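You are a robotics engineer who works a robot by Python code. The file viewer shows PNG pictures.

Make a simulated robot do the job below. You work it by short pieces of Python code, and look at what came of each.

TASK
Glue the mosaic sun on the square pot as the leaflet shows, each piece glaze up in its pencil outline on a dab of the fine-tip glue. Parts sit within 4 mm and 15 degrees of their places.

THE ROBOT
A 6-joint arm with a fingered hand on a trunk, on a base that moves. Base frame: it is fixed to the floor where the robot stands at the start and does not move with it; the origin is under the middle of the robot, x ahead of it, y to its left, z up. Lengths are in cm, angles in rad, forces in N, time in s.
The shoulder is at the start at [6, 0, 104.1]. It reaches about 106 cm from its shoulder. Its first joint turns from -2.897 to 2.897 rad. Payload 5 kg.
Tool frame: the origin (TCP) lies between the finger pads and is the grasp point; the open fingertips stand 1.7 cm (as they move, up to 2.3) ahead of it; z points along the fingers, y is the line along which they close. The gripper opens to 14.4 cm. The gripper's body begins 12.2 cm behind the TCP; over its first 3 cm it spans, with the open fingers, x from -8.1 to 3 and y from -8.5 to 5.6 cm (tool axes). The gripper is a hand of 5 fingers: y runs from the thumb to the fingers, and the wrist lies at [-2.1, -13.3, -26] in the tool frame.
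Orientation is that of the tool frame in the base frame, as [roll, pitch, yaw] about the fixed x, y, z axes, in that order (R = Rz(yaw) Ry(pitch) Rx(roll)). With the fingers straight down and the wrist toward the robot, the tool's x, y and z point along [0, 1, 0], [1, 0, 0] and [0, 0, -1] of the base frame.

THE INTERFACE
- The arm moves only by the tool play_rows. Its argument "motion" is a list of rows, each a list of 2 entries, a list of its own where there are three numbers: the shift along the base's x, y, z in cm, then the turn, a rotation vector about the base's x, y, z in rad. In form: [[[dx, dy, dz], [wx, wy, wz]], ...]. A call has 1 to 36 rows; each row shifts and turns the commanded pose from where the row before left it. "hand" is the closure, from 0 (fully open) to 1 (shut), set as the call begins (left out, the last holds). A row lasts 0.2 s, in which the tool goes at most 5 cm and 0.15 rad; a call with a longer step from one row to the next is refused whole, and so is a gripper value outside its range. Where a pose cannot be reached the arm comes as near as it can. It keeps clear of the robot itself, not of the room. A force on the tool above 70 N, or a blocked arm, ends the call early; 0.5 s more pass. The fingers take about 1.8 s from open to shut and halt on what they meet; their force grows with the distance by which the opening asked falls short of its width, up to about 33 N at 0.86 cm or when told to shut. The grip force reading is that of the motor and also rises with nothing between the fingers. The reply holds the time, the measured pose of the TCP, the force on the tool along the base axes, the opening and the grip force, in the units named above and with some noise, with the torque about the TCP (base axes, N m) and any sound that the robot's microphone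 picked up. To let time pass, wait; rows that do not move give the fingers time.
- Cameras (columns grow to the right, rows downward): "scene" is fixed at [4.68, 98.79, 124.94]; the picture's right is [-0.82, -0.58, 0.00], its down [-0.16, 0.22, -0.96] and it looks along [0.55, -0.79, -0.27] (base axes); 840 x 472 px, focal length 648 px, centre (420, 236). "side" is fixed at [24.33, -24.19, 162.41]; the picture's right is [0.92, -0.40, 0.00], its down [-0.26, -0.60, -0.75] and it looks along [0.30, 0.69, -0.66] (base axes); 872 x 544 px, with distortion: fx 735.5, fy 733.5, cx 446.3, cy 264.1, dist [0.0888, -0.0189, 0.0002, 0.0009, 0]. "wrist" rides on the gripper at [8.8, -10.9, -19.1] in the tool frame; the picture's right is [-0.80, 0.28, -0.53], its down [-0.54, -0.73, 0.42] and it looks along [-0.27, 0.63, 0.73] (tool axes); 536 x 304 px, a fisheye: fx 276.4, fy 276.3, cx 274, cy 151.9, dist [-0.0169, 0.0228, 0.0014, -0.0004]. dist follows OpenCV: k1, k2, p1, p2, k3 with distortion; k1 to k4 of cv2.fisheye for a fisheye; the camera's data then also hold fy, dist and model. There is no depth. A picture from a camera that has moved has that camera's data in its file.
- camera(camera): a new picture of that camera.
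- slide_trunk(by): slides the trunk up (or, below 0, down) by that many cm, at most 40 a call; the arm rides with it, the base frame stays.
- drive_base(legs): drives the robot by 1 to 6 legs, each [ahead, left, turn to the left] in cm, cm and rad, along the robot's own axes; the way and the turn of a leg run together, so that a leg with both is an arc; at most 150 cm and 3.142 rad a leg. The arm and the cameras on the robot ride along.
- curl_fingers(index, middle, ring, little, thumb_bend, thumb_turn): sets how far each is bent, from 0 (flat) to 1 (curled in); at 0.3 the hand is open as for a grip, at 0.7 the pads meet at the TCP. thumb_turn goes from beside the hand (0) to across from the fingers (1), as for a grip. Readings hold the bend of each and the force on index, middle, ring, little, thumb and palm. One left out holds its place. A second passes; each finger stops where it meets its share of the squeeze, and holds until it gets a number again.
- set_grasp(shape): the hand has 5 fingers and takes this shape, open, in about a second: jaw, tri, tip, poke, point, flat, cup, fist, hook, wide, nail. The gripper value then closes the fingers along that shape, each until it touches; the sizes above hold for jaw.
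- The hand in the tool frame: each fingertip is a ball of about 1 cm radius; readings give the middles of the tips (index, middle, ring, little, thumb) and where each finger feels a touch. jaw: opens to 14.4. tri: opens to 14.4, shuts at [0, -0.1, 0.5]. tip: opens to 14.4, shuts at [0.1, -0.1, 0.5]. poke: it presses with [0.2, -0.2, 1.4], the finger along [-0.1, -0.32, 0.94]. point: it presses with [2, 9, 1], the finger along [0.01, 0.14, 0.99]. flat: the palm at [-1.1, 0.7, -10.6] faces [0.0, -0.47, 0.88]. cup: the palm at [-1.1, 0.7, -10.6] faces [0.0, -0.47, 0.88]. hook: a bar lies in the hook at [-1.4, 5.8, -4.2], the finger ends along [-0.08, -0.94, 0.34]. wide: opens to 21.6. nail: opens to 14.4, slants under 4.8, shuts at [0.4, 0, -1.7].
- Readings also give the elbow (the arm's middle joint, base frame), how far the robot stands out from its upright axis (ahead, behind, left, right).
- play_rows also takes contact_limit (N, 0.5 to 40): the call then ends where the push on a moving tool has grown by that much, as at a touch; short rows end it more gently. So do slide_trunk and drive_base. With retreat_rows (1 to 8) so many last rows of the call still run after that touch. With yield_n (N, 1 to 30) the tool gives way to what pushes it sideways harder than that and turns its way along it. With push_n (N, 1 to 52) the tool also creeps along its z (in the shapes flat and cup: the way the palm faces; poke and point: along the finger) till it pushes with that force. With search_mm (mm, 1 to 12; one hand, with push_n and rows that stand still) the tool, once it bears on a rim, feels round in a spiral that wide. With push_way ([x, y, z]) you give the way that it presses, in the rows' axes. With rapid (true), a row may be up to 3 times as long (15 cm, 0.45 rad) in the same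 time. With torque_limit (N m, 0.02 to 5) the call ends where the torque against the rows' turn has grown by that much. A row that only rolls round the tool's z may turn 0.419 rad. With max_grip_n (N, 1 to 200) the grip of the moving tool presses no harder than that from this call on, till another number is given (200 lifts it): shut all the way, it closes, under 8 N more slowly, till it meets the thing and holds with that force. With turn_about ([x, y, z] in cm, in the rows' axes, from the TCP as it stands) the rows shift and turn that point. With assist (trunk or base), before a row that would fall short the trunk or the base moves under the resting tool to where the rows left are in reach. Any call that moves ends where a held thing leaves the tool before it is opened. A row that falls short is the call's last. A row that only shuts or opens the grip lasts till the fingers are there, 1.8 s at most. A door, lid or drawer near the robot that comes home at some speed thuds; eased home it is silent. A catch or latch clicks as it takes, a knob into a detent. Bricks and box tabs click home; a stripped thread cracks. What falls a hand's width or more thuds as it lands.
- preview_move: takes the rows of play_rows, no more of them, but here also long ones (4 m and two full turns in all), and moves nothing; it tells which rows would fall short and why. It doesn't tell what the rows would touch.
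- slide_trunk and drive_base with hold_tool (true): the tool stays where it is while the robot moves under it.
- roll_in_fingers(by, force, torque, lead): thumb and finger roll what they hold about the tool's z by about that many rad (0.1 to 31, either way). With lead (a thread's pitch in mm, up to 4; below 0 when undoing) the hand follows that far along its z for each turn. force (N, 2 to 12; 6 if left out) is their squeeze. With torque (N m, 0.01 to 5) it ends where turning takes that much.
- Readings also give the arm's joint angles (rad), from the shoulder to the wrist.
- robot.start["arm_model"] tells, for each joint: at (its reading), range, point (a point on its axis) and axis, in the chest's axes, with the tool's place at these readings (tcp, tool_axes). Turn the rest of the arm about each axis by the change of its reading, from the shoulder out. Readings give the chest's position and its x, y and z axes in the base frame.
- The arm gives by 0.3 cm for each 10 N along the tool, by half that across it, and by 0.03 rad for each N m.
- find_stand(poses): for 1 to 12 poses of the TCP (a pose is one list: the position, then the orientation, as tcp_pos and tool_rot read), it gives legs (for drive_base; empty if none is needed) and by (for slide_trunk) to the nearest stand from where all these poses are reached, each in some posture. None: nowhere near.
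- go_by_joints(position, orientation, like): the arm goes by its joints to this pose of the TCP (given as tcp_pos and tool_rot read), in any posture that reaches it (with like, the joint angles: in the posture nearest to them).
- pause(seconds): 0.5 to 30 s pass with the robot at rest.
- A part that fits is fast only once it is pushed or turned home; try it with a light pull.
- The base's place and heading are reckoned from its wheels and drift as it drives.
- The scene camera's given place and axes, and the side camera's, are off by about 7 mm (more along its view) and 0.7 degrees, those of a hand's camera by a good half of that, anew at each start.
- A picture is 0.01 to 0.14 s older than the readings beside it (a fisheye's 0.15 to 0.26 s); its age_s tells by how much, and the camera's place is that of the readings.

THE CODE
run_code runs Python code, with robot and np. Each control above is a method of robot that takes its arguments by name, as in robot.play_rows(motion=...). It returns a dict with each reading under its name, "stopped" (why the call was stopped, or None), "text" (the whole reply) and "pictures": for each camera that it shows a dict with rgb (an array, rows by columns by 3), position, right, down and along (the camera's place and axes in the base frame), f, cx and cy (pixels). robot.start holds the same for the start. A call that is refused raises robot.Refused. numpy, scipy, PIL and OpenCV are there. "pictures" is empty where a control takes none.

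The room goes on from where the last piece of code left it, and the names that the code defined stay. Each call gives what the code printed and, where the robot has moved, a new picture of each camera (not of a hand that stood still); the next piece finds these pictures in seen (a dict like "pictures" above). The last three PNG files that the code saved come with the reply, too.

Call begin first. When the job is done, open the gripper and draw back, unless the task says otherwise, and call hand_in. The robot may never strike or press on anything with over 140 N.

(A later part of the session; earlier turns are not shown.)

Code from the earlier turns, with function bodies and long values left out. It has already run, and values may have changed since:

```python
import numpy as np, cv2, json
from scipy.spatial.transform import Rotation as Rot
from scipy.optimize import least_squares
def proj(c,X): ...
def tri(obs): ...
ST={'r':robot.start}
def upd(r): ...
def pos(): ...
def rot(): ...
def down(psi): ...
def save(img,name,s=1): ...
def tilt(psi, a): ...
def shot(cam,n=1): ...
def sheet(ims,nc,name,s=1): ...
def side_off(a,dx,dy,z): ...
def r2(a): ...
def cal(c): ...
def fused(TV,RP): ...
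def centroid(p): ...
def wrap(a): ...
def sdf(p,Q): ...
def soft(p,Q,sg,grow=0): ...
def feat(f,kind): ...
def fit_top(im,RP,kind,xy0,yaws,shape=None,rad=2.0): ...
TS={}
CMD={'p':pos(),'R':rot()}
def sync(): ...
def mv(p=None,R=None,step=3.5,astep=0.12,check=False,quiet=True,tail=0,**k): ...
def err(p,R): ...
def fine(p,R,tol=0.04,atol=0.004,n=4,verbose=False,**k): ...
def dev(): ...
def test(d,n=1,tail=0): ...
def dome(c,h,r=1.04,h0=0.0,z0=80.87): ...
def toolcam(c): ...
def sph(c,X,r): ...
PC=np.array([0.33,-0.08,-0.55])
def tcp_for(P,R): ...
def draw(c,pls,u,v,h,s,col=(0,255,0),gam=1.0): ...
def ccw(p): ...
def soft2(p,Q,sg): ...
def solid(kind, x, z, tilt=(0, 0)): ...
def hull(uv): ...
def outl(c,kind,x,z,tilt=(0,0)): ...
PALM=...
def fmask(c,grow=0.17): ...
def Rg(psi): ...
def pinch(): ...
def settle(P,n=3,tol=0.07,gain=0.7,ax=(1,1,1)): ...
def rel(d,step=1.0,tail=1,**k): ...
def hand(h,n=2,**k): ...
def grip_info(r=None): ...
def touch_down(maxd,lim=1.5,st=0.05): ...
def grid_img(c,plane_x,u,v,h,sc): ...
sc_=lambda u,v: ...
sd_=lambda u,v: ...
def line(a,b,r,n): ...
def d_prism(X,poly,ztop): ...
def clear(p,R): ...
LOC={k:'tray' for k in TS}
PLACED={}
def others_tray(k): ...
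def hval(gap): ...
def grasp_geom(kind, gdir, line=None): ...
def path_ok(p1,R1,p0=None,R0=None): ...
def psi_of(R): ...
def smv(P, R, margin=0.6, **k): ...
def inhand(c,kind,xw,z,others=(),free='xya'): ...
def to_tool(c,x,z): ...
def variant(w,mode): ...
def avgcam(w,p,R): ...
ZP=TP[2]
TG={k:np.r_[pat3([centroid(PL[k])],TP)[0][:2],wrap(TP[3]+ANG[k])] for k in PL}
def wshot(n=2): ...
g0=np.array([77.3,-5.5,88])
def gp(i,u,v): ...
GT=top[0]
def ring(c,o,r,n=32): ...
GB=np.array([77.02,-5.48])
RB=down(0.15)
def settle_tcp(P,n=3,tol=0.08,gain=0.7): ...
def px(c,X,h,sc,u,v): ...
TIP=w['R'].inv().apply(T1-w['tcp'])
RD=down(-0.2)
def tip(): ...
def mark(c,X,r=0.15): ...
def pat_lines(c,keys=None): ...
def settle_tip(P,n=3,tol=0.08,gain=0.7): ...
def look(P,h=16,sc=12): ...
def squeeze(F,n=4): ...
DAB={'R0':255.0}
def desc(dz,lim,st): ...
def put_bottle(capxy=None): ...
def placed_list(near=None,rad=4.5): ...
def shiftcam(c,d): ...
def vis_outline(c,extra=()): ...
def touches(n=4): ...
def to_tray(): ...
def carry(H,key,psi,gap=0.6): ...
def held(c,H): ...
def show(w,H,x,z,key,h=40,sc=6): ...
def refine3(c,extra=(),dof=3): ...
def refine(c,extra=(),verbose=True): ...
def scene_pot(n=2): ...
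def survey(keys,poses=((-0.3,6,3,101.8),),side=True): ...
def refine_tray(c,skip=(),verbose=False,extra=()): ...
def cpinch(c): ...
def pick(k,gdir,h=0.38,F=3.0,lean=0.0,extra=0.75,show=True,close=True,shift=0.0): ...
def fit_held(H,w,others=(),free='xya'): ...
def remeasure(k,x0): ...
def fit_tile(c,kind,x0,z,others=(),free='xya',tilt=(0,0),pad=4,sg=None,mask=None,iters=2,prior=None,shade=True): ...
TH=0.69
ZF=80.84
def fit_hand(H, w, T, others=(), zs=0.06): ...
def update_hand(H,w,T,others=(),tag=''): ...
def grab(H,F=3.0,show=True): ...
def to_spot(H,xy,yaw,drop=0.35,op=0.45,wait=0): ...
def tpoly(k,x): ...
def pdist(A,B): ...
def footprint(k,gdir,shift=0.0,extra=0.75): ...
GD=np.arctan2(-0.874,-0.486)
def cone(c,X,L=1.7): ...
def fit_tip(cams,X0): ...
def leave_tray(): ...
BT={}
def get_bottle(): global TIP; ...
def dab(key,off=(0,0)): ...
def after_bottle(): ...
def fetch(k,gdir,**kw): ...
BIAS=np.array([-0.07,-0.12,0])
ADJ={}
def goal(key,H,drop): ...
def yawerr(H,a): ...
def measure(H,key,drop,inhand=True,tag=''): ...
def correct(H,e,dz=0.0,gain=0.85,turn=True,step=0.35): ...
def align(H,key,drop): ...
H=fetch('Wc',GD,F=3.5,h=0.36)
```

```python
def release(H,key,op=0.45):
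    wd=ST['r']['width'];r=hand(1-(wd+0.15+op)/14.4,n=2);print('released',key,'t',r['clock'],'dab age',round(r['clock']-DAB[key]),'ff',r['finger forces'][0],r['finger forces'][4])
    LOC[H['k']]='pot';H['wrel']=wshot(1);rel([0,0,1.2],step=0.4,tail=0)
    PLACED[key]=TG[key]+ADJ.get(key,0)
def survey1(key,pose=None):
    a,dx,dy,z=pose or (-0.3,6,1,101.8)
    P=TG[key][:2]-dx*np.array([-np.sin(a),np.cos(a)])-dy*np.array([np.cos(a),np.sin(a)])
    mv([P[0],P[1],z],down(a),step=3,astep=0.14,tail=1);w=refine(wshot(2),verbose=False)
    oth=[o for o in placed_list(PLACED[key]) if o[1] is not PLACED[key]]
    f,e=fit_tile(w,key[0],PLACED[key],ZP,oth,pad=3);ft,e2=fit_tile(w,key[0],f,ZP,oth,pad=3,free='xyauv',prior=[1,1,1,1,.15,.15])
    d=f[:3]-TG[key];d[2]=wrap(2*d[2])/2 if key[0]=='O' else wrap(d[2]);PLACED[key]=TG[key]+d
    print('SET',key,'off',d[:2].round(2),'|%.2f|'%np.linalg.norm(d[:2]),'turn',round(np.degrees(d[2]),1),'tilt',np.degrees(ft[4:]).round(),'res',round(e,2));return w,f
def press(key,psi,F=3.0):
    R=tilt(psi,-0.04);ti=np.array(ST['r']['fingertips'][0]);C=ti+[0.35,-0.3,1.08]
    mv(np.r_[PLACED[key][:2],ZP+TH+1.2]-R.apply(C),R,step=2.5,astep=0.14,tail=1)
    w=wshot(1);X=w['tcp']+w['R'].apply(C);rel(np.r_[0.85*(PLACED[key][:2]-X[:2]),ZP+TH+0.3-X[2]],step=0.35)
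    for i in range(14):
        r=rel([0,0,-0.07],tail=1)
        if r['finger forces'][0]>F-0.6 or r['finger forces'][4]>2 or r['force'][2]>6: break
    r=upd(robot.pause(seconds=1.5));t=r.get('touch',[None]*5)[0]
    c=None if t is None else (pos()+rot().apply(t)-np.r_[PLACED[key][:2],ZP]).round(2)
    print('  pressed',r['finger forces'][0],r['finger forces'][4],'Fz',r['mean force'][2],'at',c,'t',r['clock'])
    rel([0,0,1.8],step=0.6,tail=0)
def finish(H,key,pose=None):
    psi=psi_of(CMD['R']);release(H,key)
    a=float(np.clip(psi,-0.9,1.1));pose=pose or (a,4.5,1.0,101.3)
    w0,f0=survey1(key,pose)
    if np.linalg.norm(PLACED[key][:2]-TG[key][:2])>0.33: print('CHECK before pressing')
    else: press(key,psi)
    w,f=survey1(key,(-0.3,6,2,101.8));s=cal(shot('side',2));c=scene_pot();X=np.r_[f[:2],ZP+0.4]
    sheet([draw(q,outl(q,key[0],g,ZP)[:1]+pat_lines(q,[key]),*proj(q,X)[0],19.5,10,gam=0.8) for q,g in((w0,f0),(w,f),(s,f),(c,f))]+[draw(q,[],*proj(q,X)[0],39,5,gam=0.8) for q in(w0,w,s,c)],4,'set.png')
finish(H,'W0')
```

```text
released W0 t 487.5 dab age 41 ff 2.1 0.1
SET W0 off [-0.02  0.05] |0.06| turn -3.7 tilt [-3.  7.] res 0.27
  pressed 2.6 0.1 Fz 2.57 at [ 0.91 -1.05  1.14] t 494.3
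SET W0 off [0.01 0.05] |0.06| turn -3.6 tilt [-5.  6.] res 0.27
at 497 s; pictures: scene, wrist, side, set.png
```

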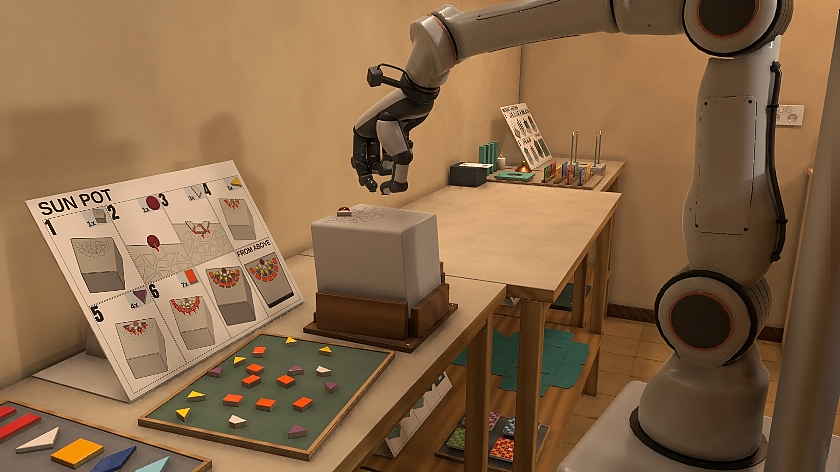

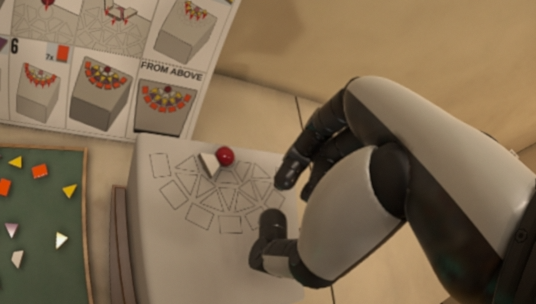

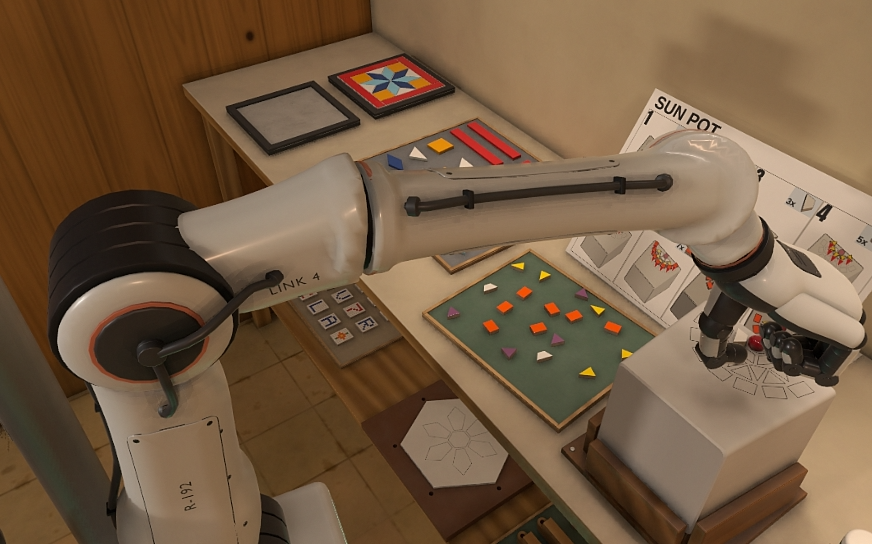

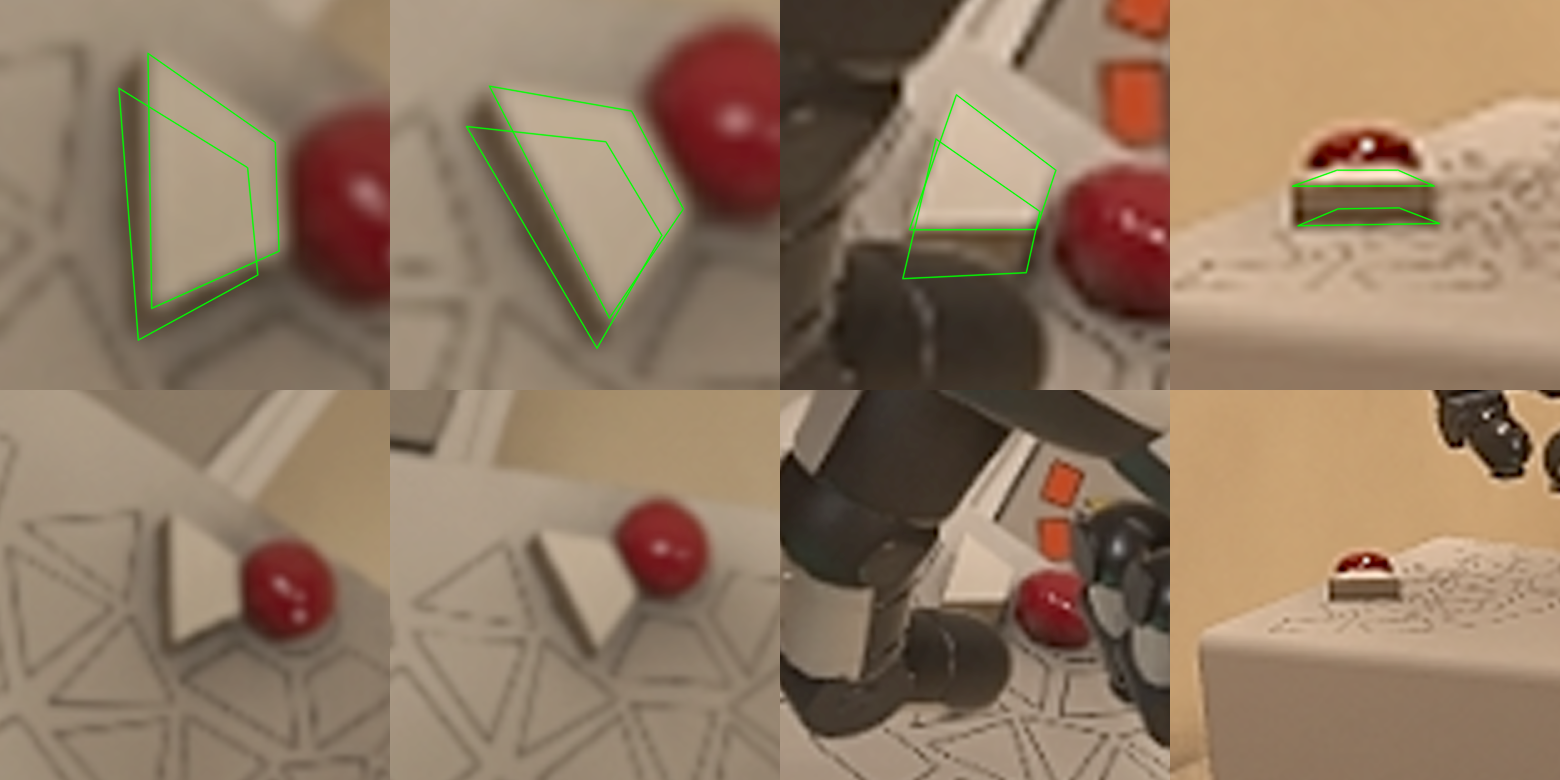

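```python
def nudge(key,gdir,h=0.42,lim=0.7,maxd=0.5,gap=0.9):
    # light push with the thumb nail along gdir (piece frame); tells whether the piece resists
    x=PLACED[key];gc,wd=grasp_geom(key[0],gdir);psi=wrap(x[2]+gdir);R=Rg(psi);y=R.apply([0,1,0]);y[2]=0
    P=np.r_[x[:2]+r2(x[2])@gc,ZP+h];smv(P+[0,0,2],R,hand=hval(wd+gap),astep=0.14,tail=1)
    w=refine(wshot(1),verbose=False);rel(P-cpinch(w)+[0,0,0.1],step=0.45);w=refine(wshot(1),verbose=False);rel(0.7*(P-cpinch(w)))
    print('start',ST['r']['finger forces'],ST['r']['fingertips'][4],wd)
    back=ST['r']['fingertips'][4][1]+0.72+wd/2-PC[1];tot=0
    rel(y*max(0,-back-0.2));tot=max(0,-back-0.2)
    for i in range(int(maxd/0.05)):
        r=rel(y*0.05,tail=1);tot+=0.05;print('  ',round(tot,2),r['finger forces'][0],r['finger forces'][4],r.get('touch',[None]*5)[4],r['clock'])
        if r['finger forces'][4]>lim: break
    rel(-y*0.3);rel([0,0,2],step=0.6)
nudge('W0',-np.pi/2,maxd=0.35)
w,f=survey1('W0',(-0.3,6,2,101.8))
```

```text
start [0.0, 0.0, 0.0, 0.0, 0.1, 0.0] [0.29, -2.39, -1.82] 2.4270012837000876
   0.23 0.0 0.0 None 501.8
   0.28 0.0 0.1 None 502.3
   0.33 0.0 0.6 [0.48, -1.68, -0.75] 503.0
   0.38 0.0 1.9 [0.6, -1.8, -0.71] 503.5
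SET W0 off [0.01 0.08] |0.08| turn -2.8 tilt [-3.  5.] res 0.27
at 508 s; pictures: scene, wrist, side
```

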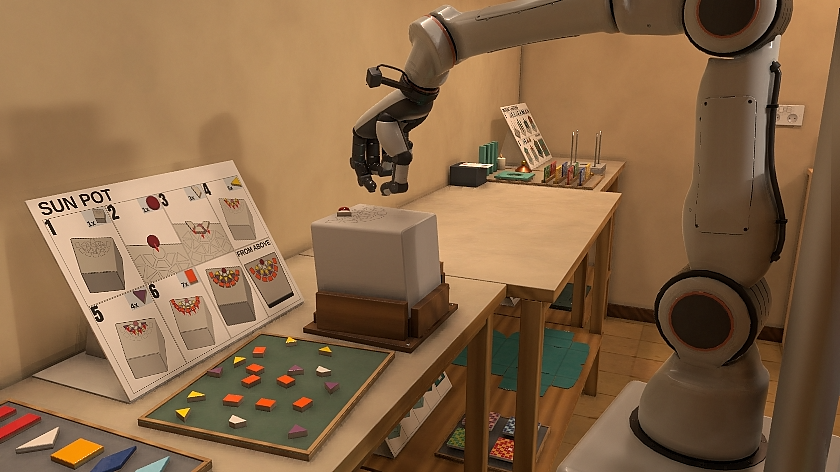

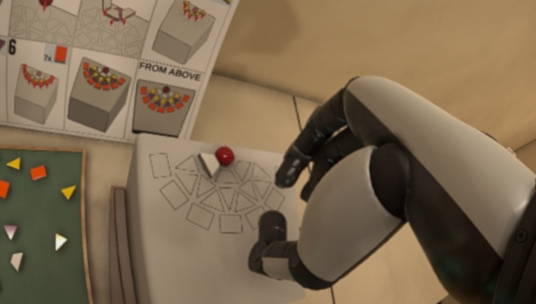

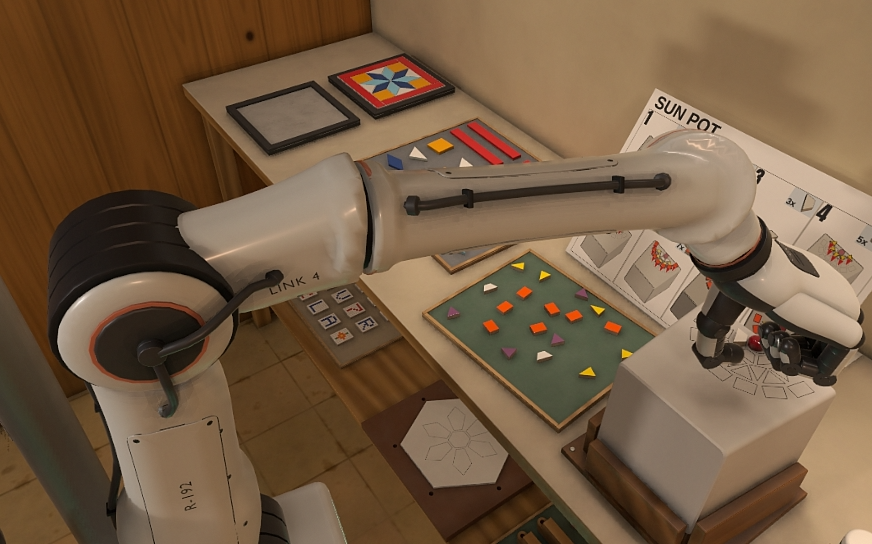

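```python
def press(key,F=3.0):
    R=down(-0.1);xy=PLACED[key][:2]
    mv(np.r_[0.5*(xy+CMD['p'][:2]),ZP+5.2],R,step=3.5,astep=0.14)
    r=upd(robot.set_grasp(shape='poke'));C=np.array(r['fingertips'][0])+[0,0,1.0]
    mv(np.r_[xy,ZP+TH+1.3]-R.apply(C),R,step=2,tail=1);C=np.array(ST['r']['fingertips'][0])+[0,0,1.0]
    w=wshot(1);X=w['tcp']+w['R'].apply(C);rel(np.r_[0.85*(xy-X[:2]),ZP+TH+0.35-X[2]],step=0.35)
    for i in range(14):
        r=rel([0,0,-0.08],tail=1)
        if r['finger forces'][0]>F-0.8 or r['force'][2]>6: break
    r=upd(robot.pause(seconds=1.5));t=r.get('touch',[None]*5)[0]
    c=None if t is None else (pos()+rot().apply(t)-np.r_[xy,ZP]).round(2)
    print('  pressed',r['finger forces'],'Fz',r['mean force'][2],'at',c,'t',r['clock'])
    rel([0,0,2.0],step=0.7,tail=0)
def fmask(c,grow=0.17):
    m=np.zeros(c['rgb'].shape[:2],np.uint8)
    if c.get('model')!='fisheye': return m
    ct=toolcam(c);a,b=c['tips'][0],c['tips'][4]
    for X,d,r in((a,[-0.1,2.6,-0.7],1.0),(b,[-0.3,-3.0,-0.7],1.05)):
        if a[2]>-0.5: d=[0,1,-4]
        h=hull(np.vstack([sph(ct,X,r+grow),sph(ct,X+d,r+grow+0.1),sph(ct,X+[0,0,0.8],0.6+grow)]))
        cv2.fillPoly(m,[(h*16).astype(np.int32)],1,cv2.LINE_8,4)
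    cv2.fillPoly(m,[PALM],1);return m
def finish(H,key,pose=None):
    psi=psi_of(CMD['R']);release(H,key)
    a=float(np.clip(psi,-0.6,0.6));pose=pose or (a,5.5,1.5,101.5)
    w0,f0=survey1(key,pose)
    if np.linalg.norm(PLACED[key][:2]-TG[key][:2])>0.33: raise RuntimeError('CHECK before pressing')
    press(key)
    w,f=survey1(key,(-0.3,6,2,103.3));s=cal(shot('side',2));c=scene_pot();X=np.r_[f[:2],ZP+0.4]
    PLACED[key][:2]=0.5*(f[:2]+f0[:2])
    sheet([draw(q,outl(q,key[0],g,ZP)[:1]+pat_lines(q,[key]),*proj(q,X)[0],19.5,10,gam=0.8) for q,g in((w0,f0),(w,f),(s,f),(c,f))]+[draw(q,[],*proj(q,X)[0],39,5,gam=0.8) for q in(w0,w,s,c)],4,'set.png')
press('W0');w,f=survey1('W0',(-0.3,6,2,103.3));save(w['rgb'],'a.png',2)
print(footprint('Wb',np.pi/2))
```

```text
pressed [2.7, 0.0, 0.1, 0.0, 0.0, 0.0] Fz 3.09 at [0.39 0.15 0.85] t 514.9
SET W0 off [-0.02  0.06] |0.07| turn -3.7 tilt [-4.  5.] res 0.24
(-2, (0.8, 'Pc'), array([ 7. ,  4.9, 12.3]))
at 517 s; pictures: scene, wrist, side, a.png
```

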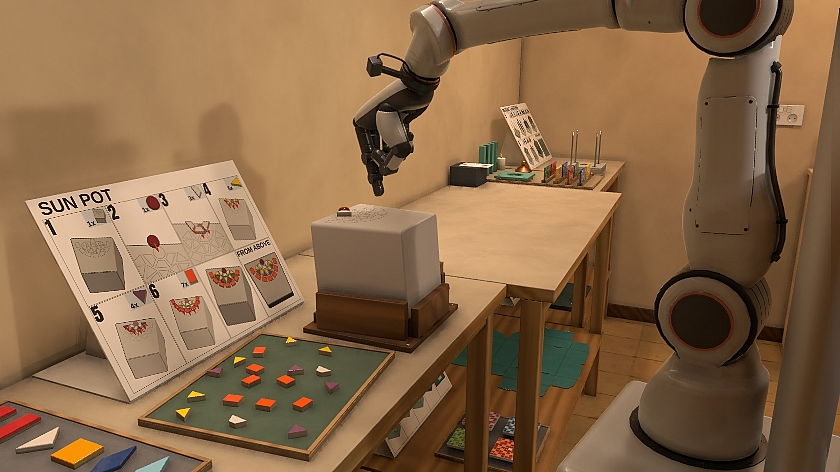

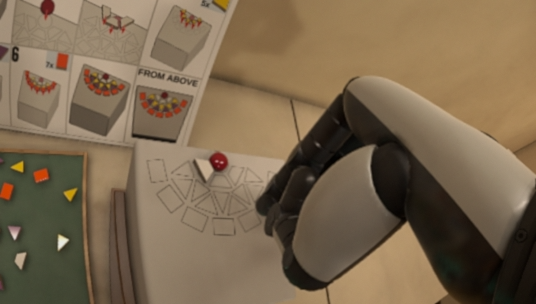

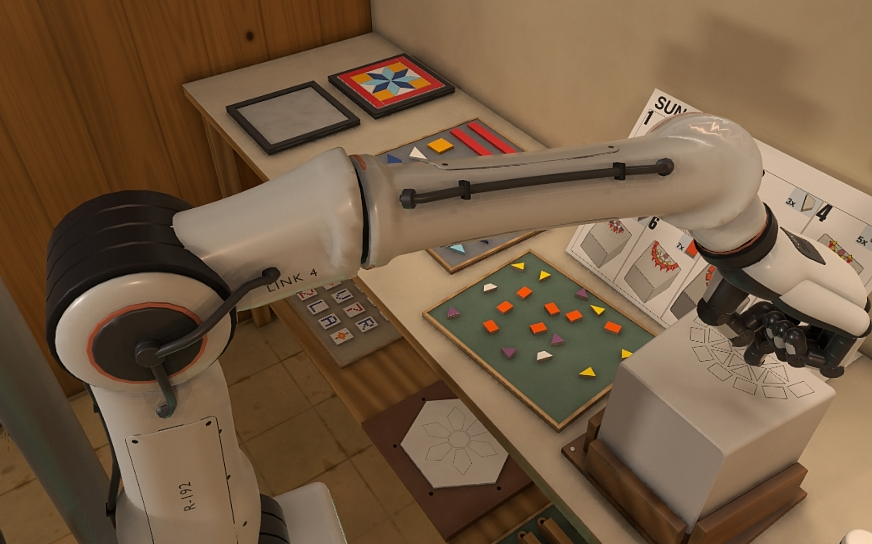

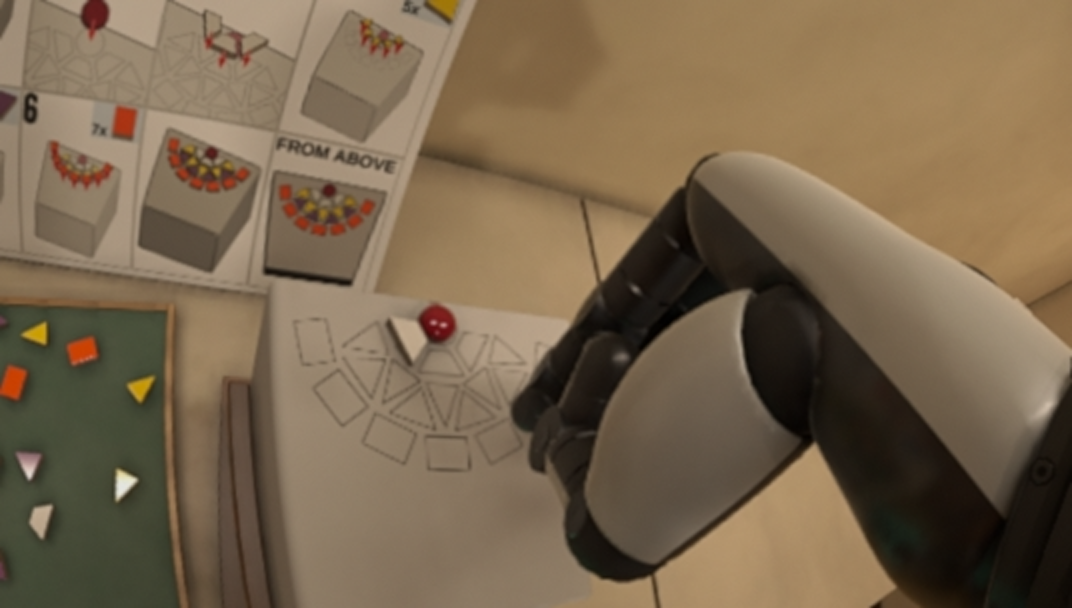

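```python
def fit_multi(cams,key,free='xyazuv'):
    kind=key[0];x=np.r_[PLACED[key],ZP,0,0];idx=[i for i,ch in enumerate('xyazuv') if ch in free];oth=[o for o in placed_list(PLACED[key]) if o[1] is not PLACED[key]];D=[]
    for c in cams:
        wr=c.get('model')=='fisheye';sg=0.85 if wr else 0.5;fm=fmask(c)
        m=np.zeros_like(fm);cv2.fillPoly(m,[(outl(c,kind,x,ZP)[-1]*16).astype(np.int32)],1,cv2.LINE_8,4);m=cv2.dilate(m,np.ones((5,5),np.uint8))*(1-fm)
        vv,uu=np.nonzero(m);Q=np.c_[uu,vv].astype(float);Y=c['fl'][vv,uu];q=(Q-Q.mean(0))/20;B=[np.ones(len(Q)),q[:,0],q[:,1]];OB=[];occ=np.zeros(len(Q))
        for k2,x2,z2 in oth:
            o=outl(c,k2,x2,z2);hs=soft2(o[-1],Q,sg)
            if hs.max()>0.05:
                front=np.linalg.norm(x2[:2]-c['position'][:2])<np.linalg.norm(x[:2]-c['position'][:2])
                L=[hs]+([soft2(o[0],Q,sg)] if k2!='R' else [])
                if front: B+=L;occ=np.maximum(occ,hs)
                else: OB+=L
        D.append((c,sg,Q,Y,B,OB,1-occ))
    def rs(v):
        xx=x.copy();xx[idx]=v;o_=[]
        for c,sg,Q,Y,B,OB,vis in D:
            o=outl(c,kind,xx,xx[3],xx[4:]);hs=soft2(o[-1],Q,sg)
            A=np.array(B+[b*(1-hs) for b in OB]+[hs*vis,soft2(o[0],Q,sg)*vis]).T
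            o_.append((A@np.linalg.solve(A.T@A+1e-2*np.eye(A.shape[1]),A.T@Y)-Y).ravel())
        return np.concatenate(o_)
    s=least_squares(rs,x[idx],loss='soft_l1',f_scale=6,x_scale=0.1,max_nfev=30,jac=lambda v:np.array([(rs(v+0.01*e)-rs(v-0.01*e))/0.02 for e in np.eye(len(v))]).T);x[idx]=s.x
    print(key,'off',(x[:2]-TG[key][:2]).round(2),'turn',round(np.degrees(wrap(x[2]-TG[key][2])),1),'z',round(x[3]-ZP,2),'tilt',np.degrees(x[4:]).round(1));return x
cams=[w]
for a,dx,dy,z in((0.7,7,3,103.3),(-1.2,6,2,103.3)):
    mv(side_off(a,dx,dy,z),down(a),step=3.5,astep=0.14,tail=1);cams.append(refine(wshot(3),verbose=False))
mv([70,34,106],down(-0.3),step=4,check=True,tail=1);s=cal(shot('side',4));c=scene_pot(4)
f=fit_multi(cams+[s,c],'W0');fit_multi([s,c],'W0');fit_multi(cams,'W0')
X=np.r_[f[:2],ZP+.4];flat=np.r_[PLACED['W0'],ZP,0,0]
sheet([draw(q,outl(q,'W',flat,ZP),*proj(q,X)[0],16,16) for q in(s,c,cams[1])]+[draw(q,[],*proj(q,X)[0],16,16) for q in(s,c,cams[1])],3,'a.png')
```

```text
W0 off [-0.    0.05] turn -2.8 z 0.05 tilt [-1.4  3.9]
W0 off [ 0.01 -0.02] turn -6.4 z 0.06 tilt [-0.5  4.9]
W0 off [0.02 0.04] turn -2.9 z -0.02 tilt [-0.8  3.9]
at 525 s; pictures: scene, wrist, side, a.png
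```

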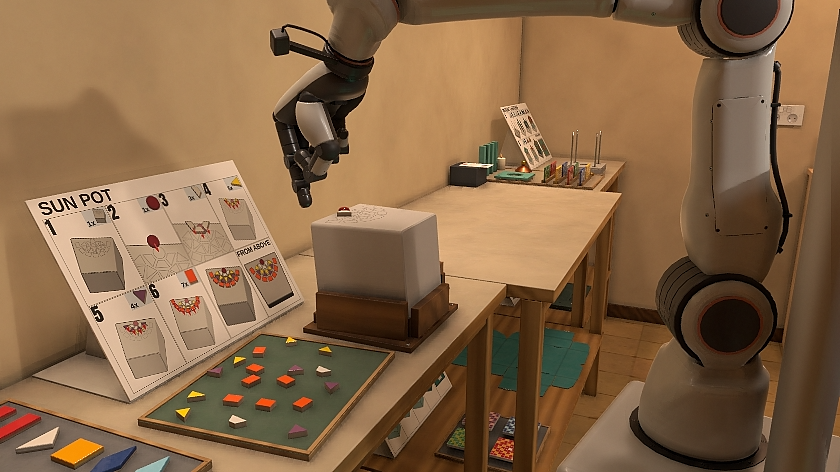

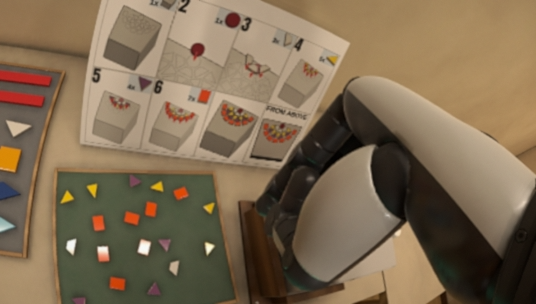

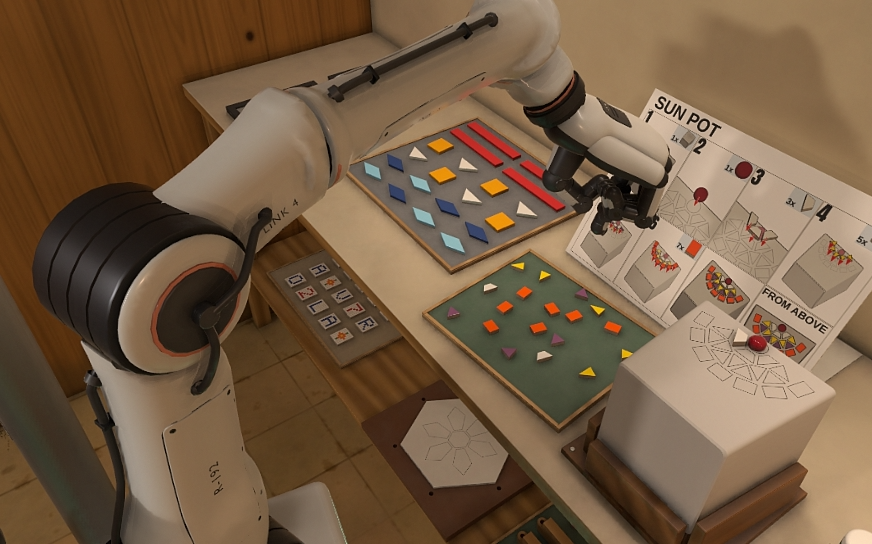

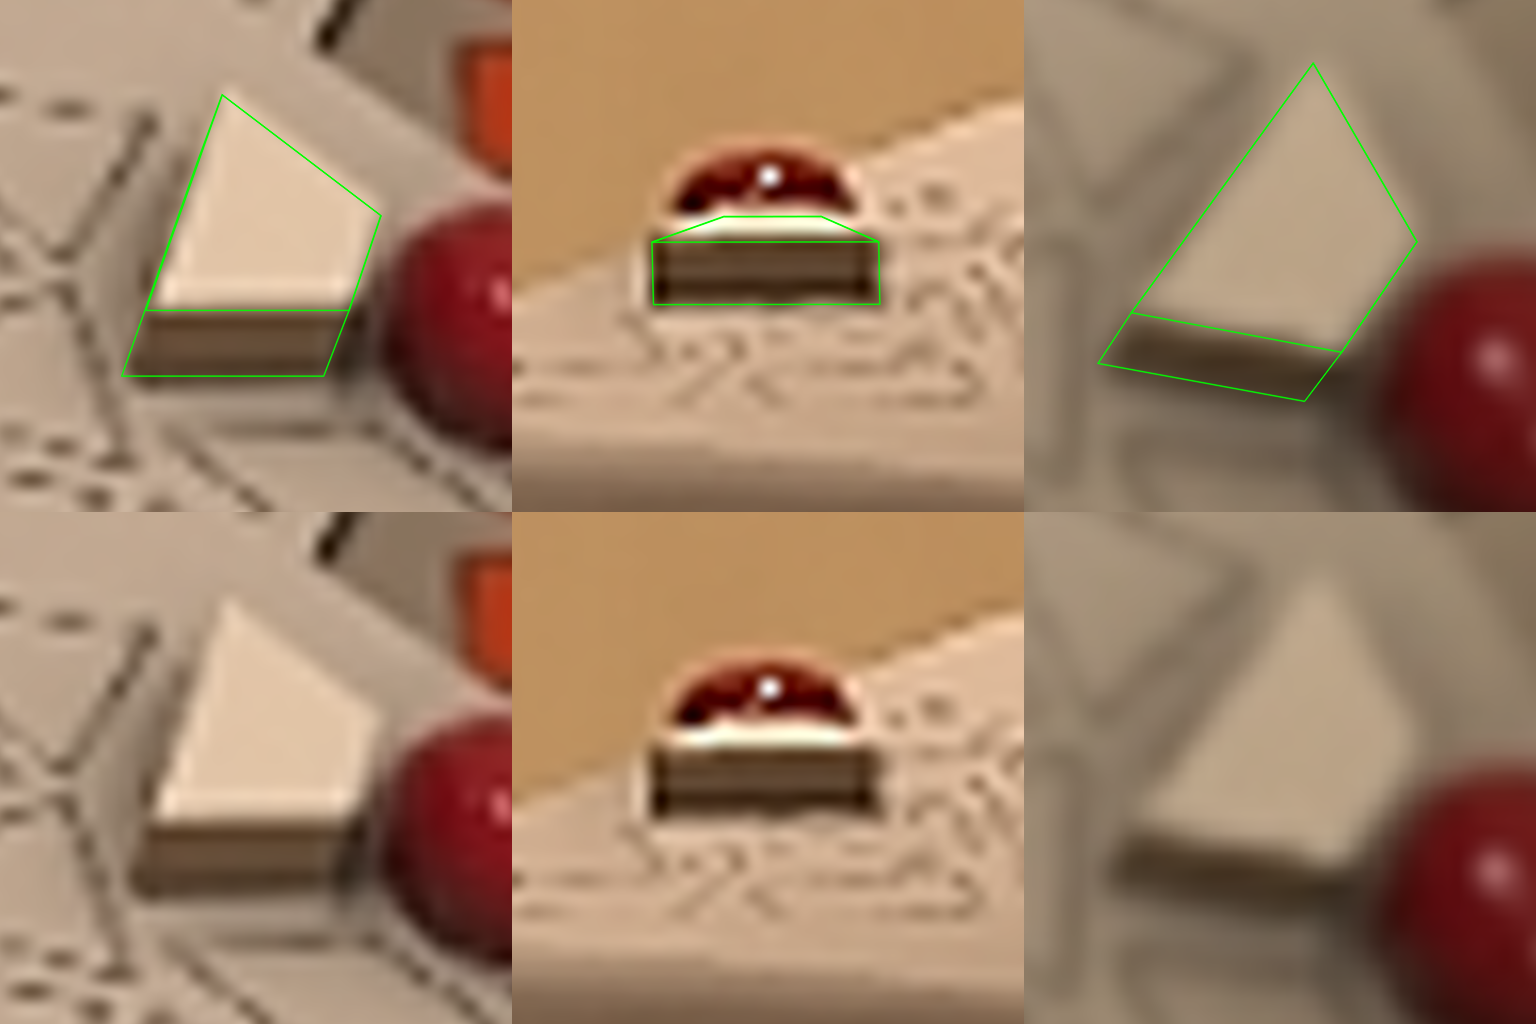

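```python
BIAS=np.array([-0.04,-0.09,0])
def goal(key,H,drop):
    return TG[key]+ADJ.get(key,0)-np.r_[CMD['R'].apply(BIAS)[:2],0]
def cycle(key,k,gdir,drop=True,F=3.5,h=0.4,**kw):
    global H
    print('footprint',footprint(k,gdir,kw.get('shift',0)))
    get_bottle();dab(key);put_bottle();after_bottle()
    H=fetch(k,gdir,F=F,h=h,**kw)
    if H['ok']: align(H,key,drop)
cycle('W2','Wb',np.pi/2,drop=False)
```

```text
footprint (-2, (0.8, 'Pc'), array([ 7. ,  4.9, 12.3]))
tip [-0.15  0.09  8.6 ] [3.7, 2.6, 0.1, 0.0, 5.7, 0.1] 2.67 t 539.1
dab W2 tip at [-0.02 -0.07 -0.12] [0.23, -0.26, 0.01] t 548.1
cap err [0.025 0.124]
  in to 90.06 [2.0, 0.3, 0.0] [0.03, -0.07, 0.03] True
  open 5.49 [0.0, 0.0, 0.0, 0.0, 0.0, 0.0]
Wb psi -2 hover fit [-0.03  0.05 -0.03] 0.18 w 2.26
  low fit 2 [-0.    0.04 -0.02] 0.21 off [ 0.01 -0.02 -0.06] h 0.34 ff [0.0, 0.1, 0.1, 0.0, 0.0, 0.0]
 t 574.4 pinch [65.97 36.12 81.13] w 1.76 ff 2.9 2.8 tips [0.4, 1.89, -1.73] [0.3, -1.94, -1.86] touch [[0.22, 1.19, -0.7], [0.21, -1.3, -0.68]] F [-0.24, -0.03, 0.31] None
  closed fit [ 0.15 -0.02 -0.02] 0.26 tool [ 0.68  0.07 -0.24] turn in grip -1
  lifted in hand [ 0.76 -0.01 -0.28] turn -3 tilt [ 0. 11.] res 0.25 [0.02 0.05] T [[0.23, 1.16, -0.7], [0.23, -1.32, -0.68]]
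place psi -15
  high in hand [ 0.72  0.01 -0.25] turn -1 tilt [ 4. 12.] res 0.42 [0.05 0.03] T [[0.19, 1.26, -0.64], [0.21, -1.22, -0.69]]
  high err [-0.05  0.01] -2.5 gap 1.66 nail 1.95 ref [ 0.02 -0.    0.  ] F 0.34 3.0 2.9 t 582.3
  mid in hand [ 0.73 -0.01 -0.26] turn -2 tilt [ 0. 12.] res 0.36 [-0.01  0.  ] T [[0.21, 1.14, -0.7], [0.21, -1.16, -0.71]]
  mid err [0.01 0.1 ] -1.1 gap 1.02 nail 1.31 ref [0.06 0.12 0.01] F 1.17 3.0 2.8 t 583.9
  low in hand [ 0.7   0.03 -0.26] turn -2 tilt [0. 8.] res 0.36 [-0.01 -0.  ] T [[0.18, 1.18, -0.7], [0.2, -1.18, -0.72]]
  low err [-0.03  0.16] -1.1 gap 0.37 nail 0.65 ref [0.08 0.05 0.03] F 0.53 2.9 2.9 t 585.6
  low err [-0.03  0.16] -1.1 gap 0.36 nail 0.65 ref [ 0.02 -0.04  0.09] F 0.7 3.0 3.0 t 586.1
  low err [-0.01  0.  ] -1.1 gap 0.2 nail 0.49 ref [0.07 0.05 0.04] F 0.3 2.9 2.9 t 586.6
at 587 s; pictures: scene, wrist, side, pick.png, align.png
```

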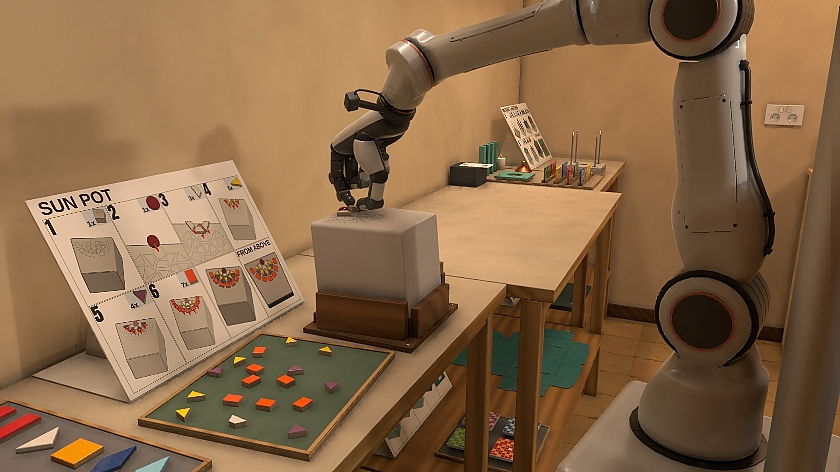

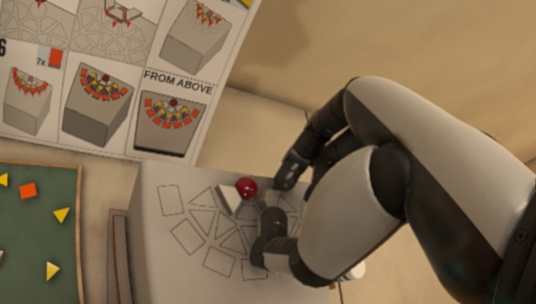

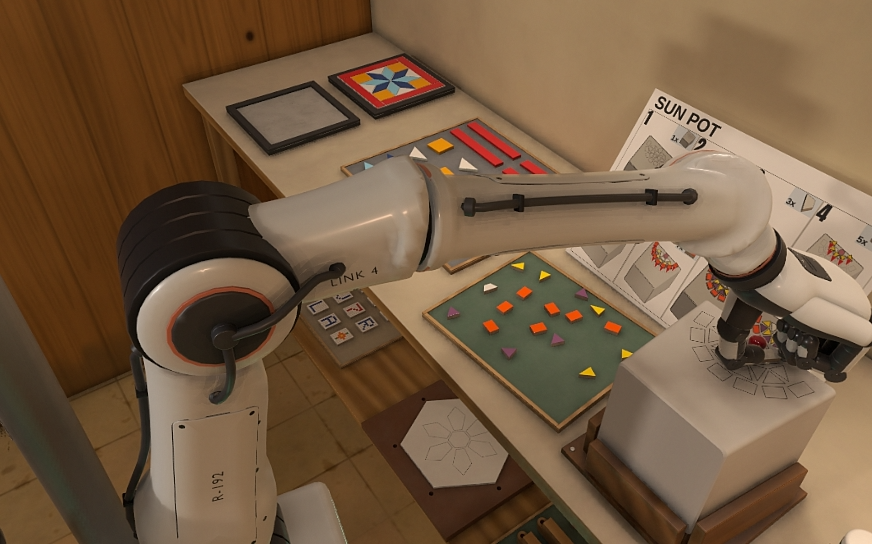

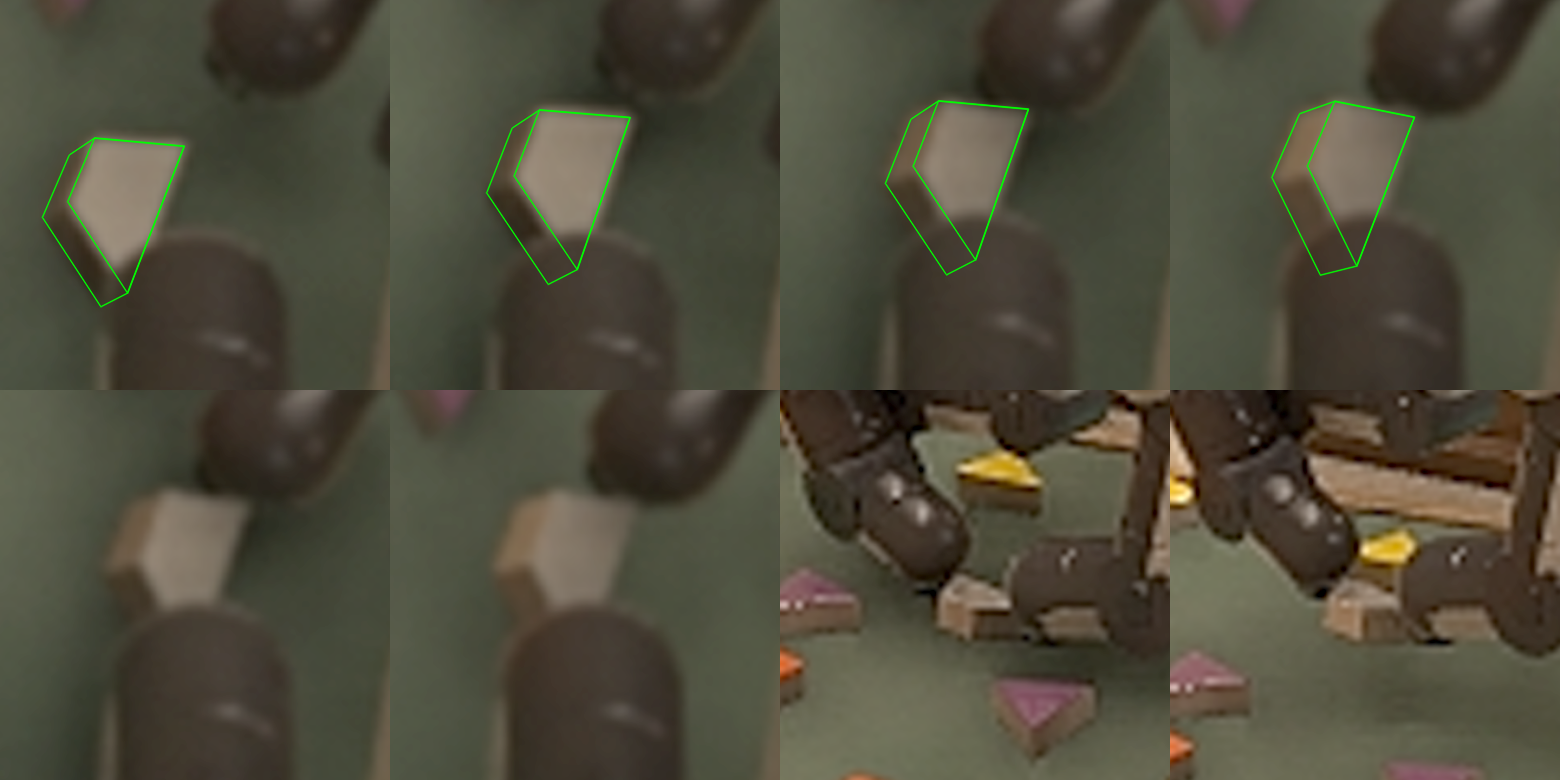

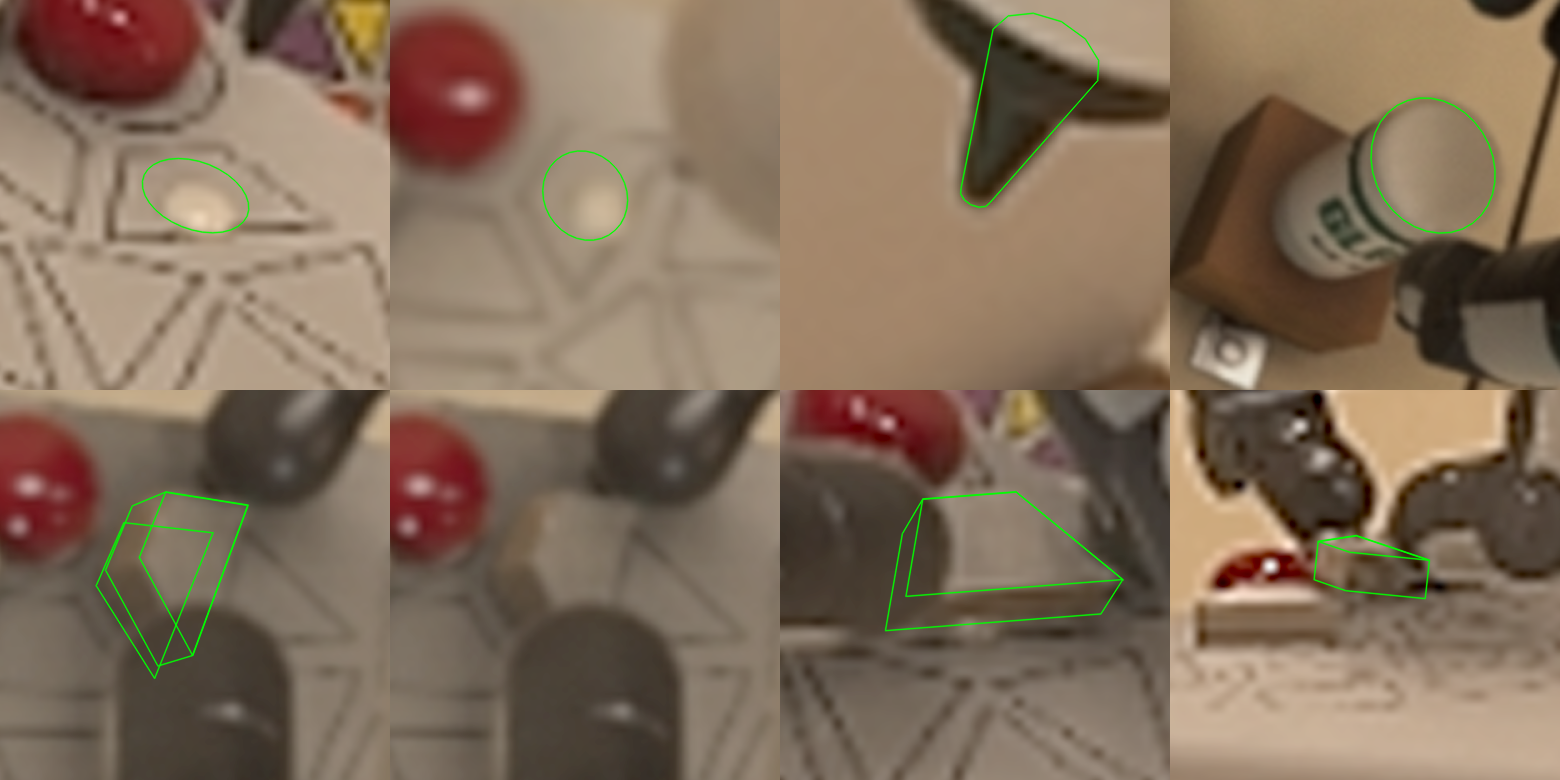

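```python
finish(H,'W2')
print(footprint('Wa',np.pi/2))
```

```text
released W2 t 588.0 dab age 40 ff 0.0 0.0
SET W2 off [ 0.13 -0.  ] |0.13| turn 0.4 tilt [ 2. 14.] res 0.37
  pressed [3.8, 0.1, 0.0, 0.0, 0.1, 0.0] Fz 3.78 at [0.34 0.24 0.96] t 599.0
SET W2 off [0.15 0.14] |0.20| turn 2.3 tilt [2. 1.] res 0.25
(2, (1.18, 'Pd'), array([22.9, 20.7, 10.1]))
at 601 s; pictures: scene, wrist, side, set.png
```

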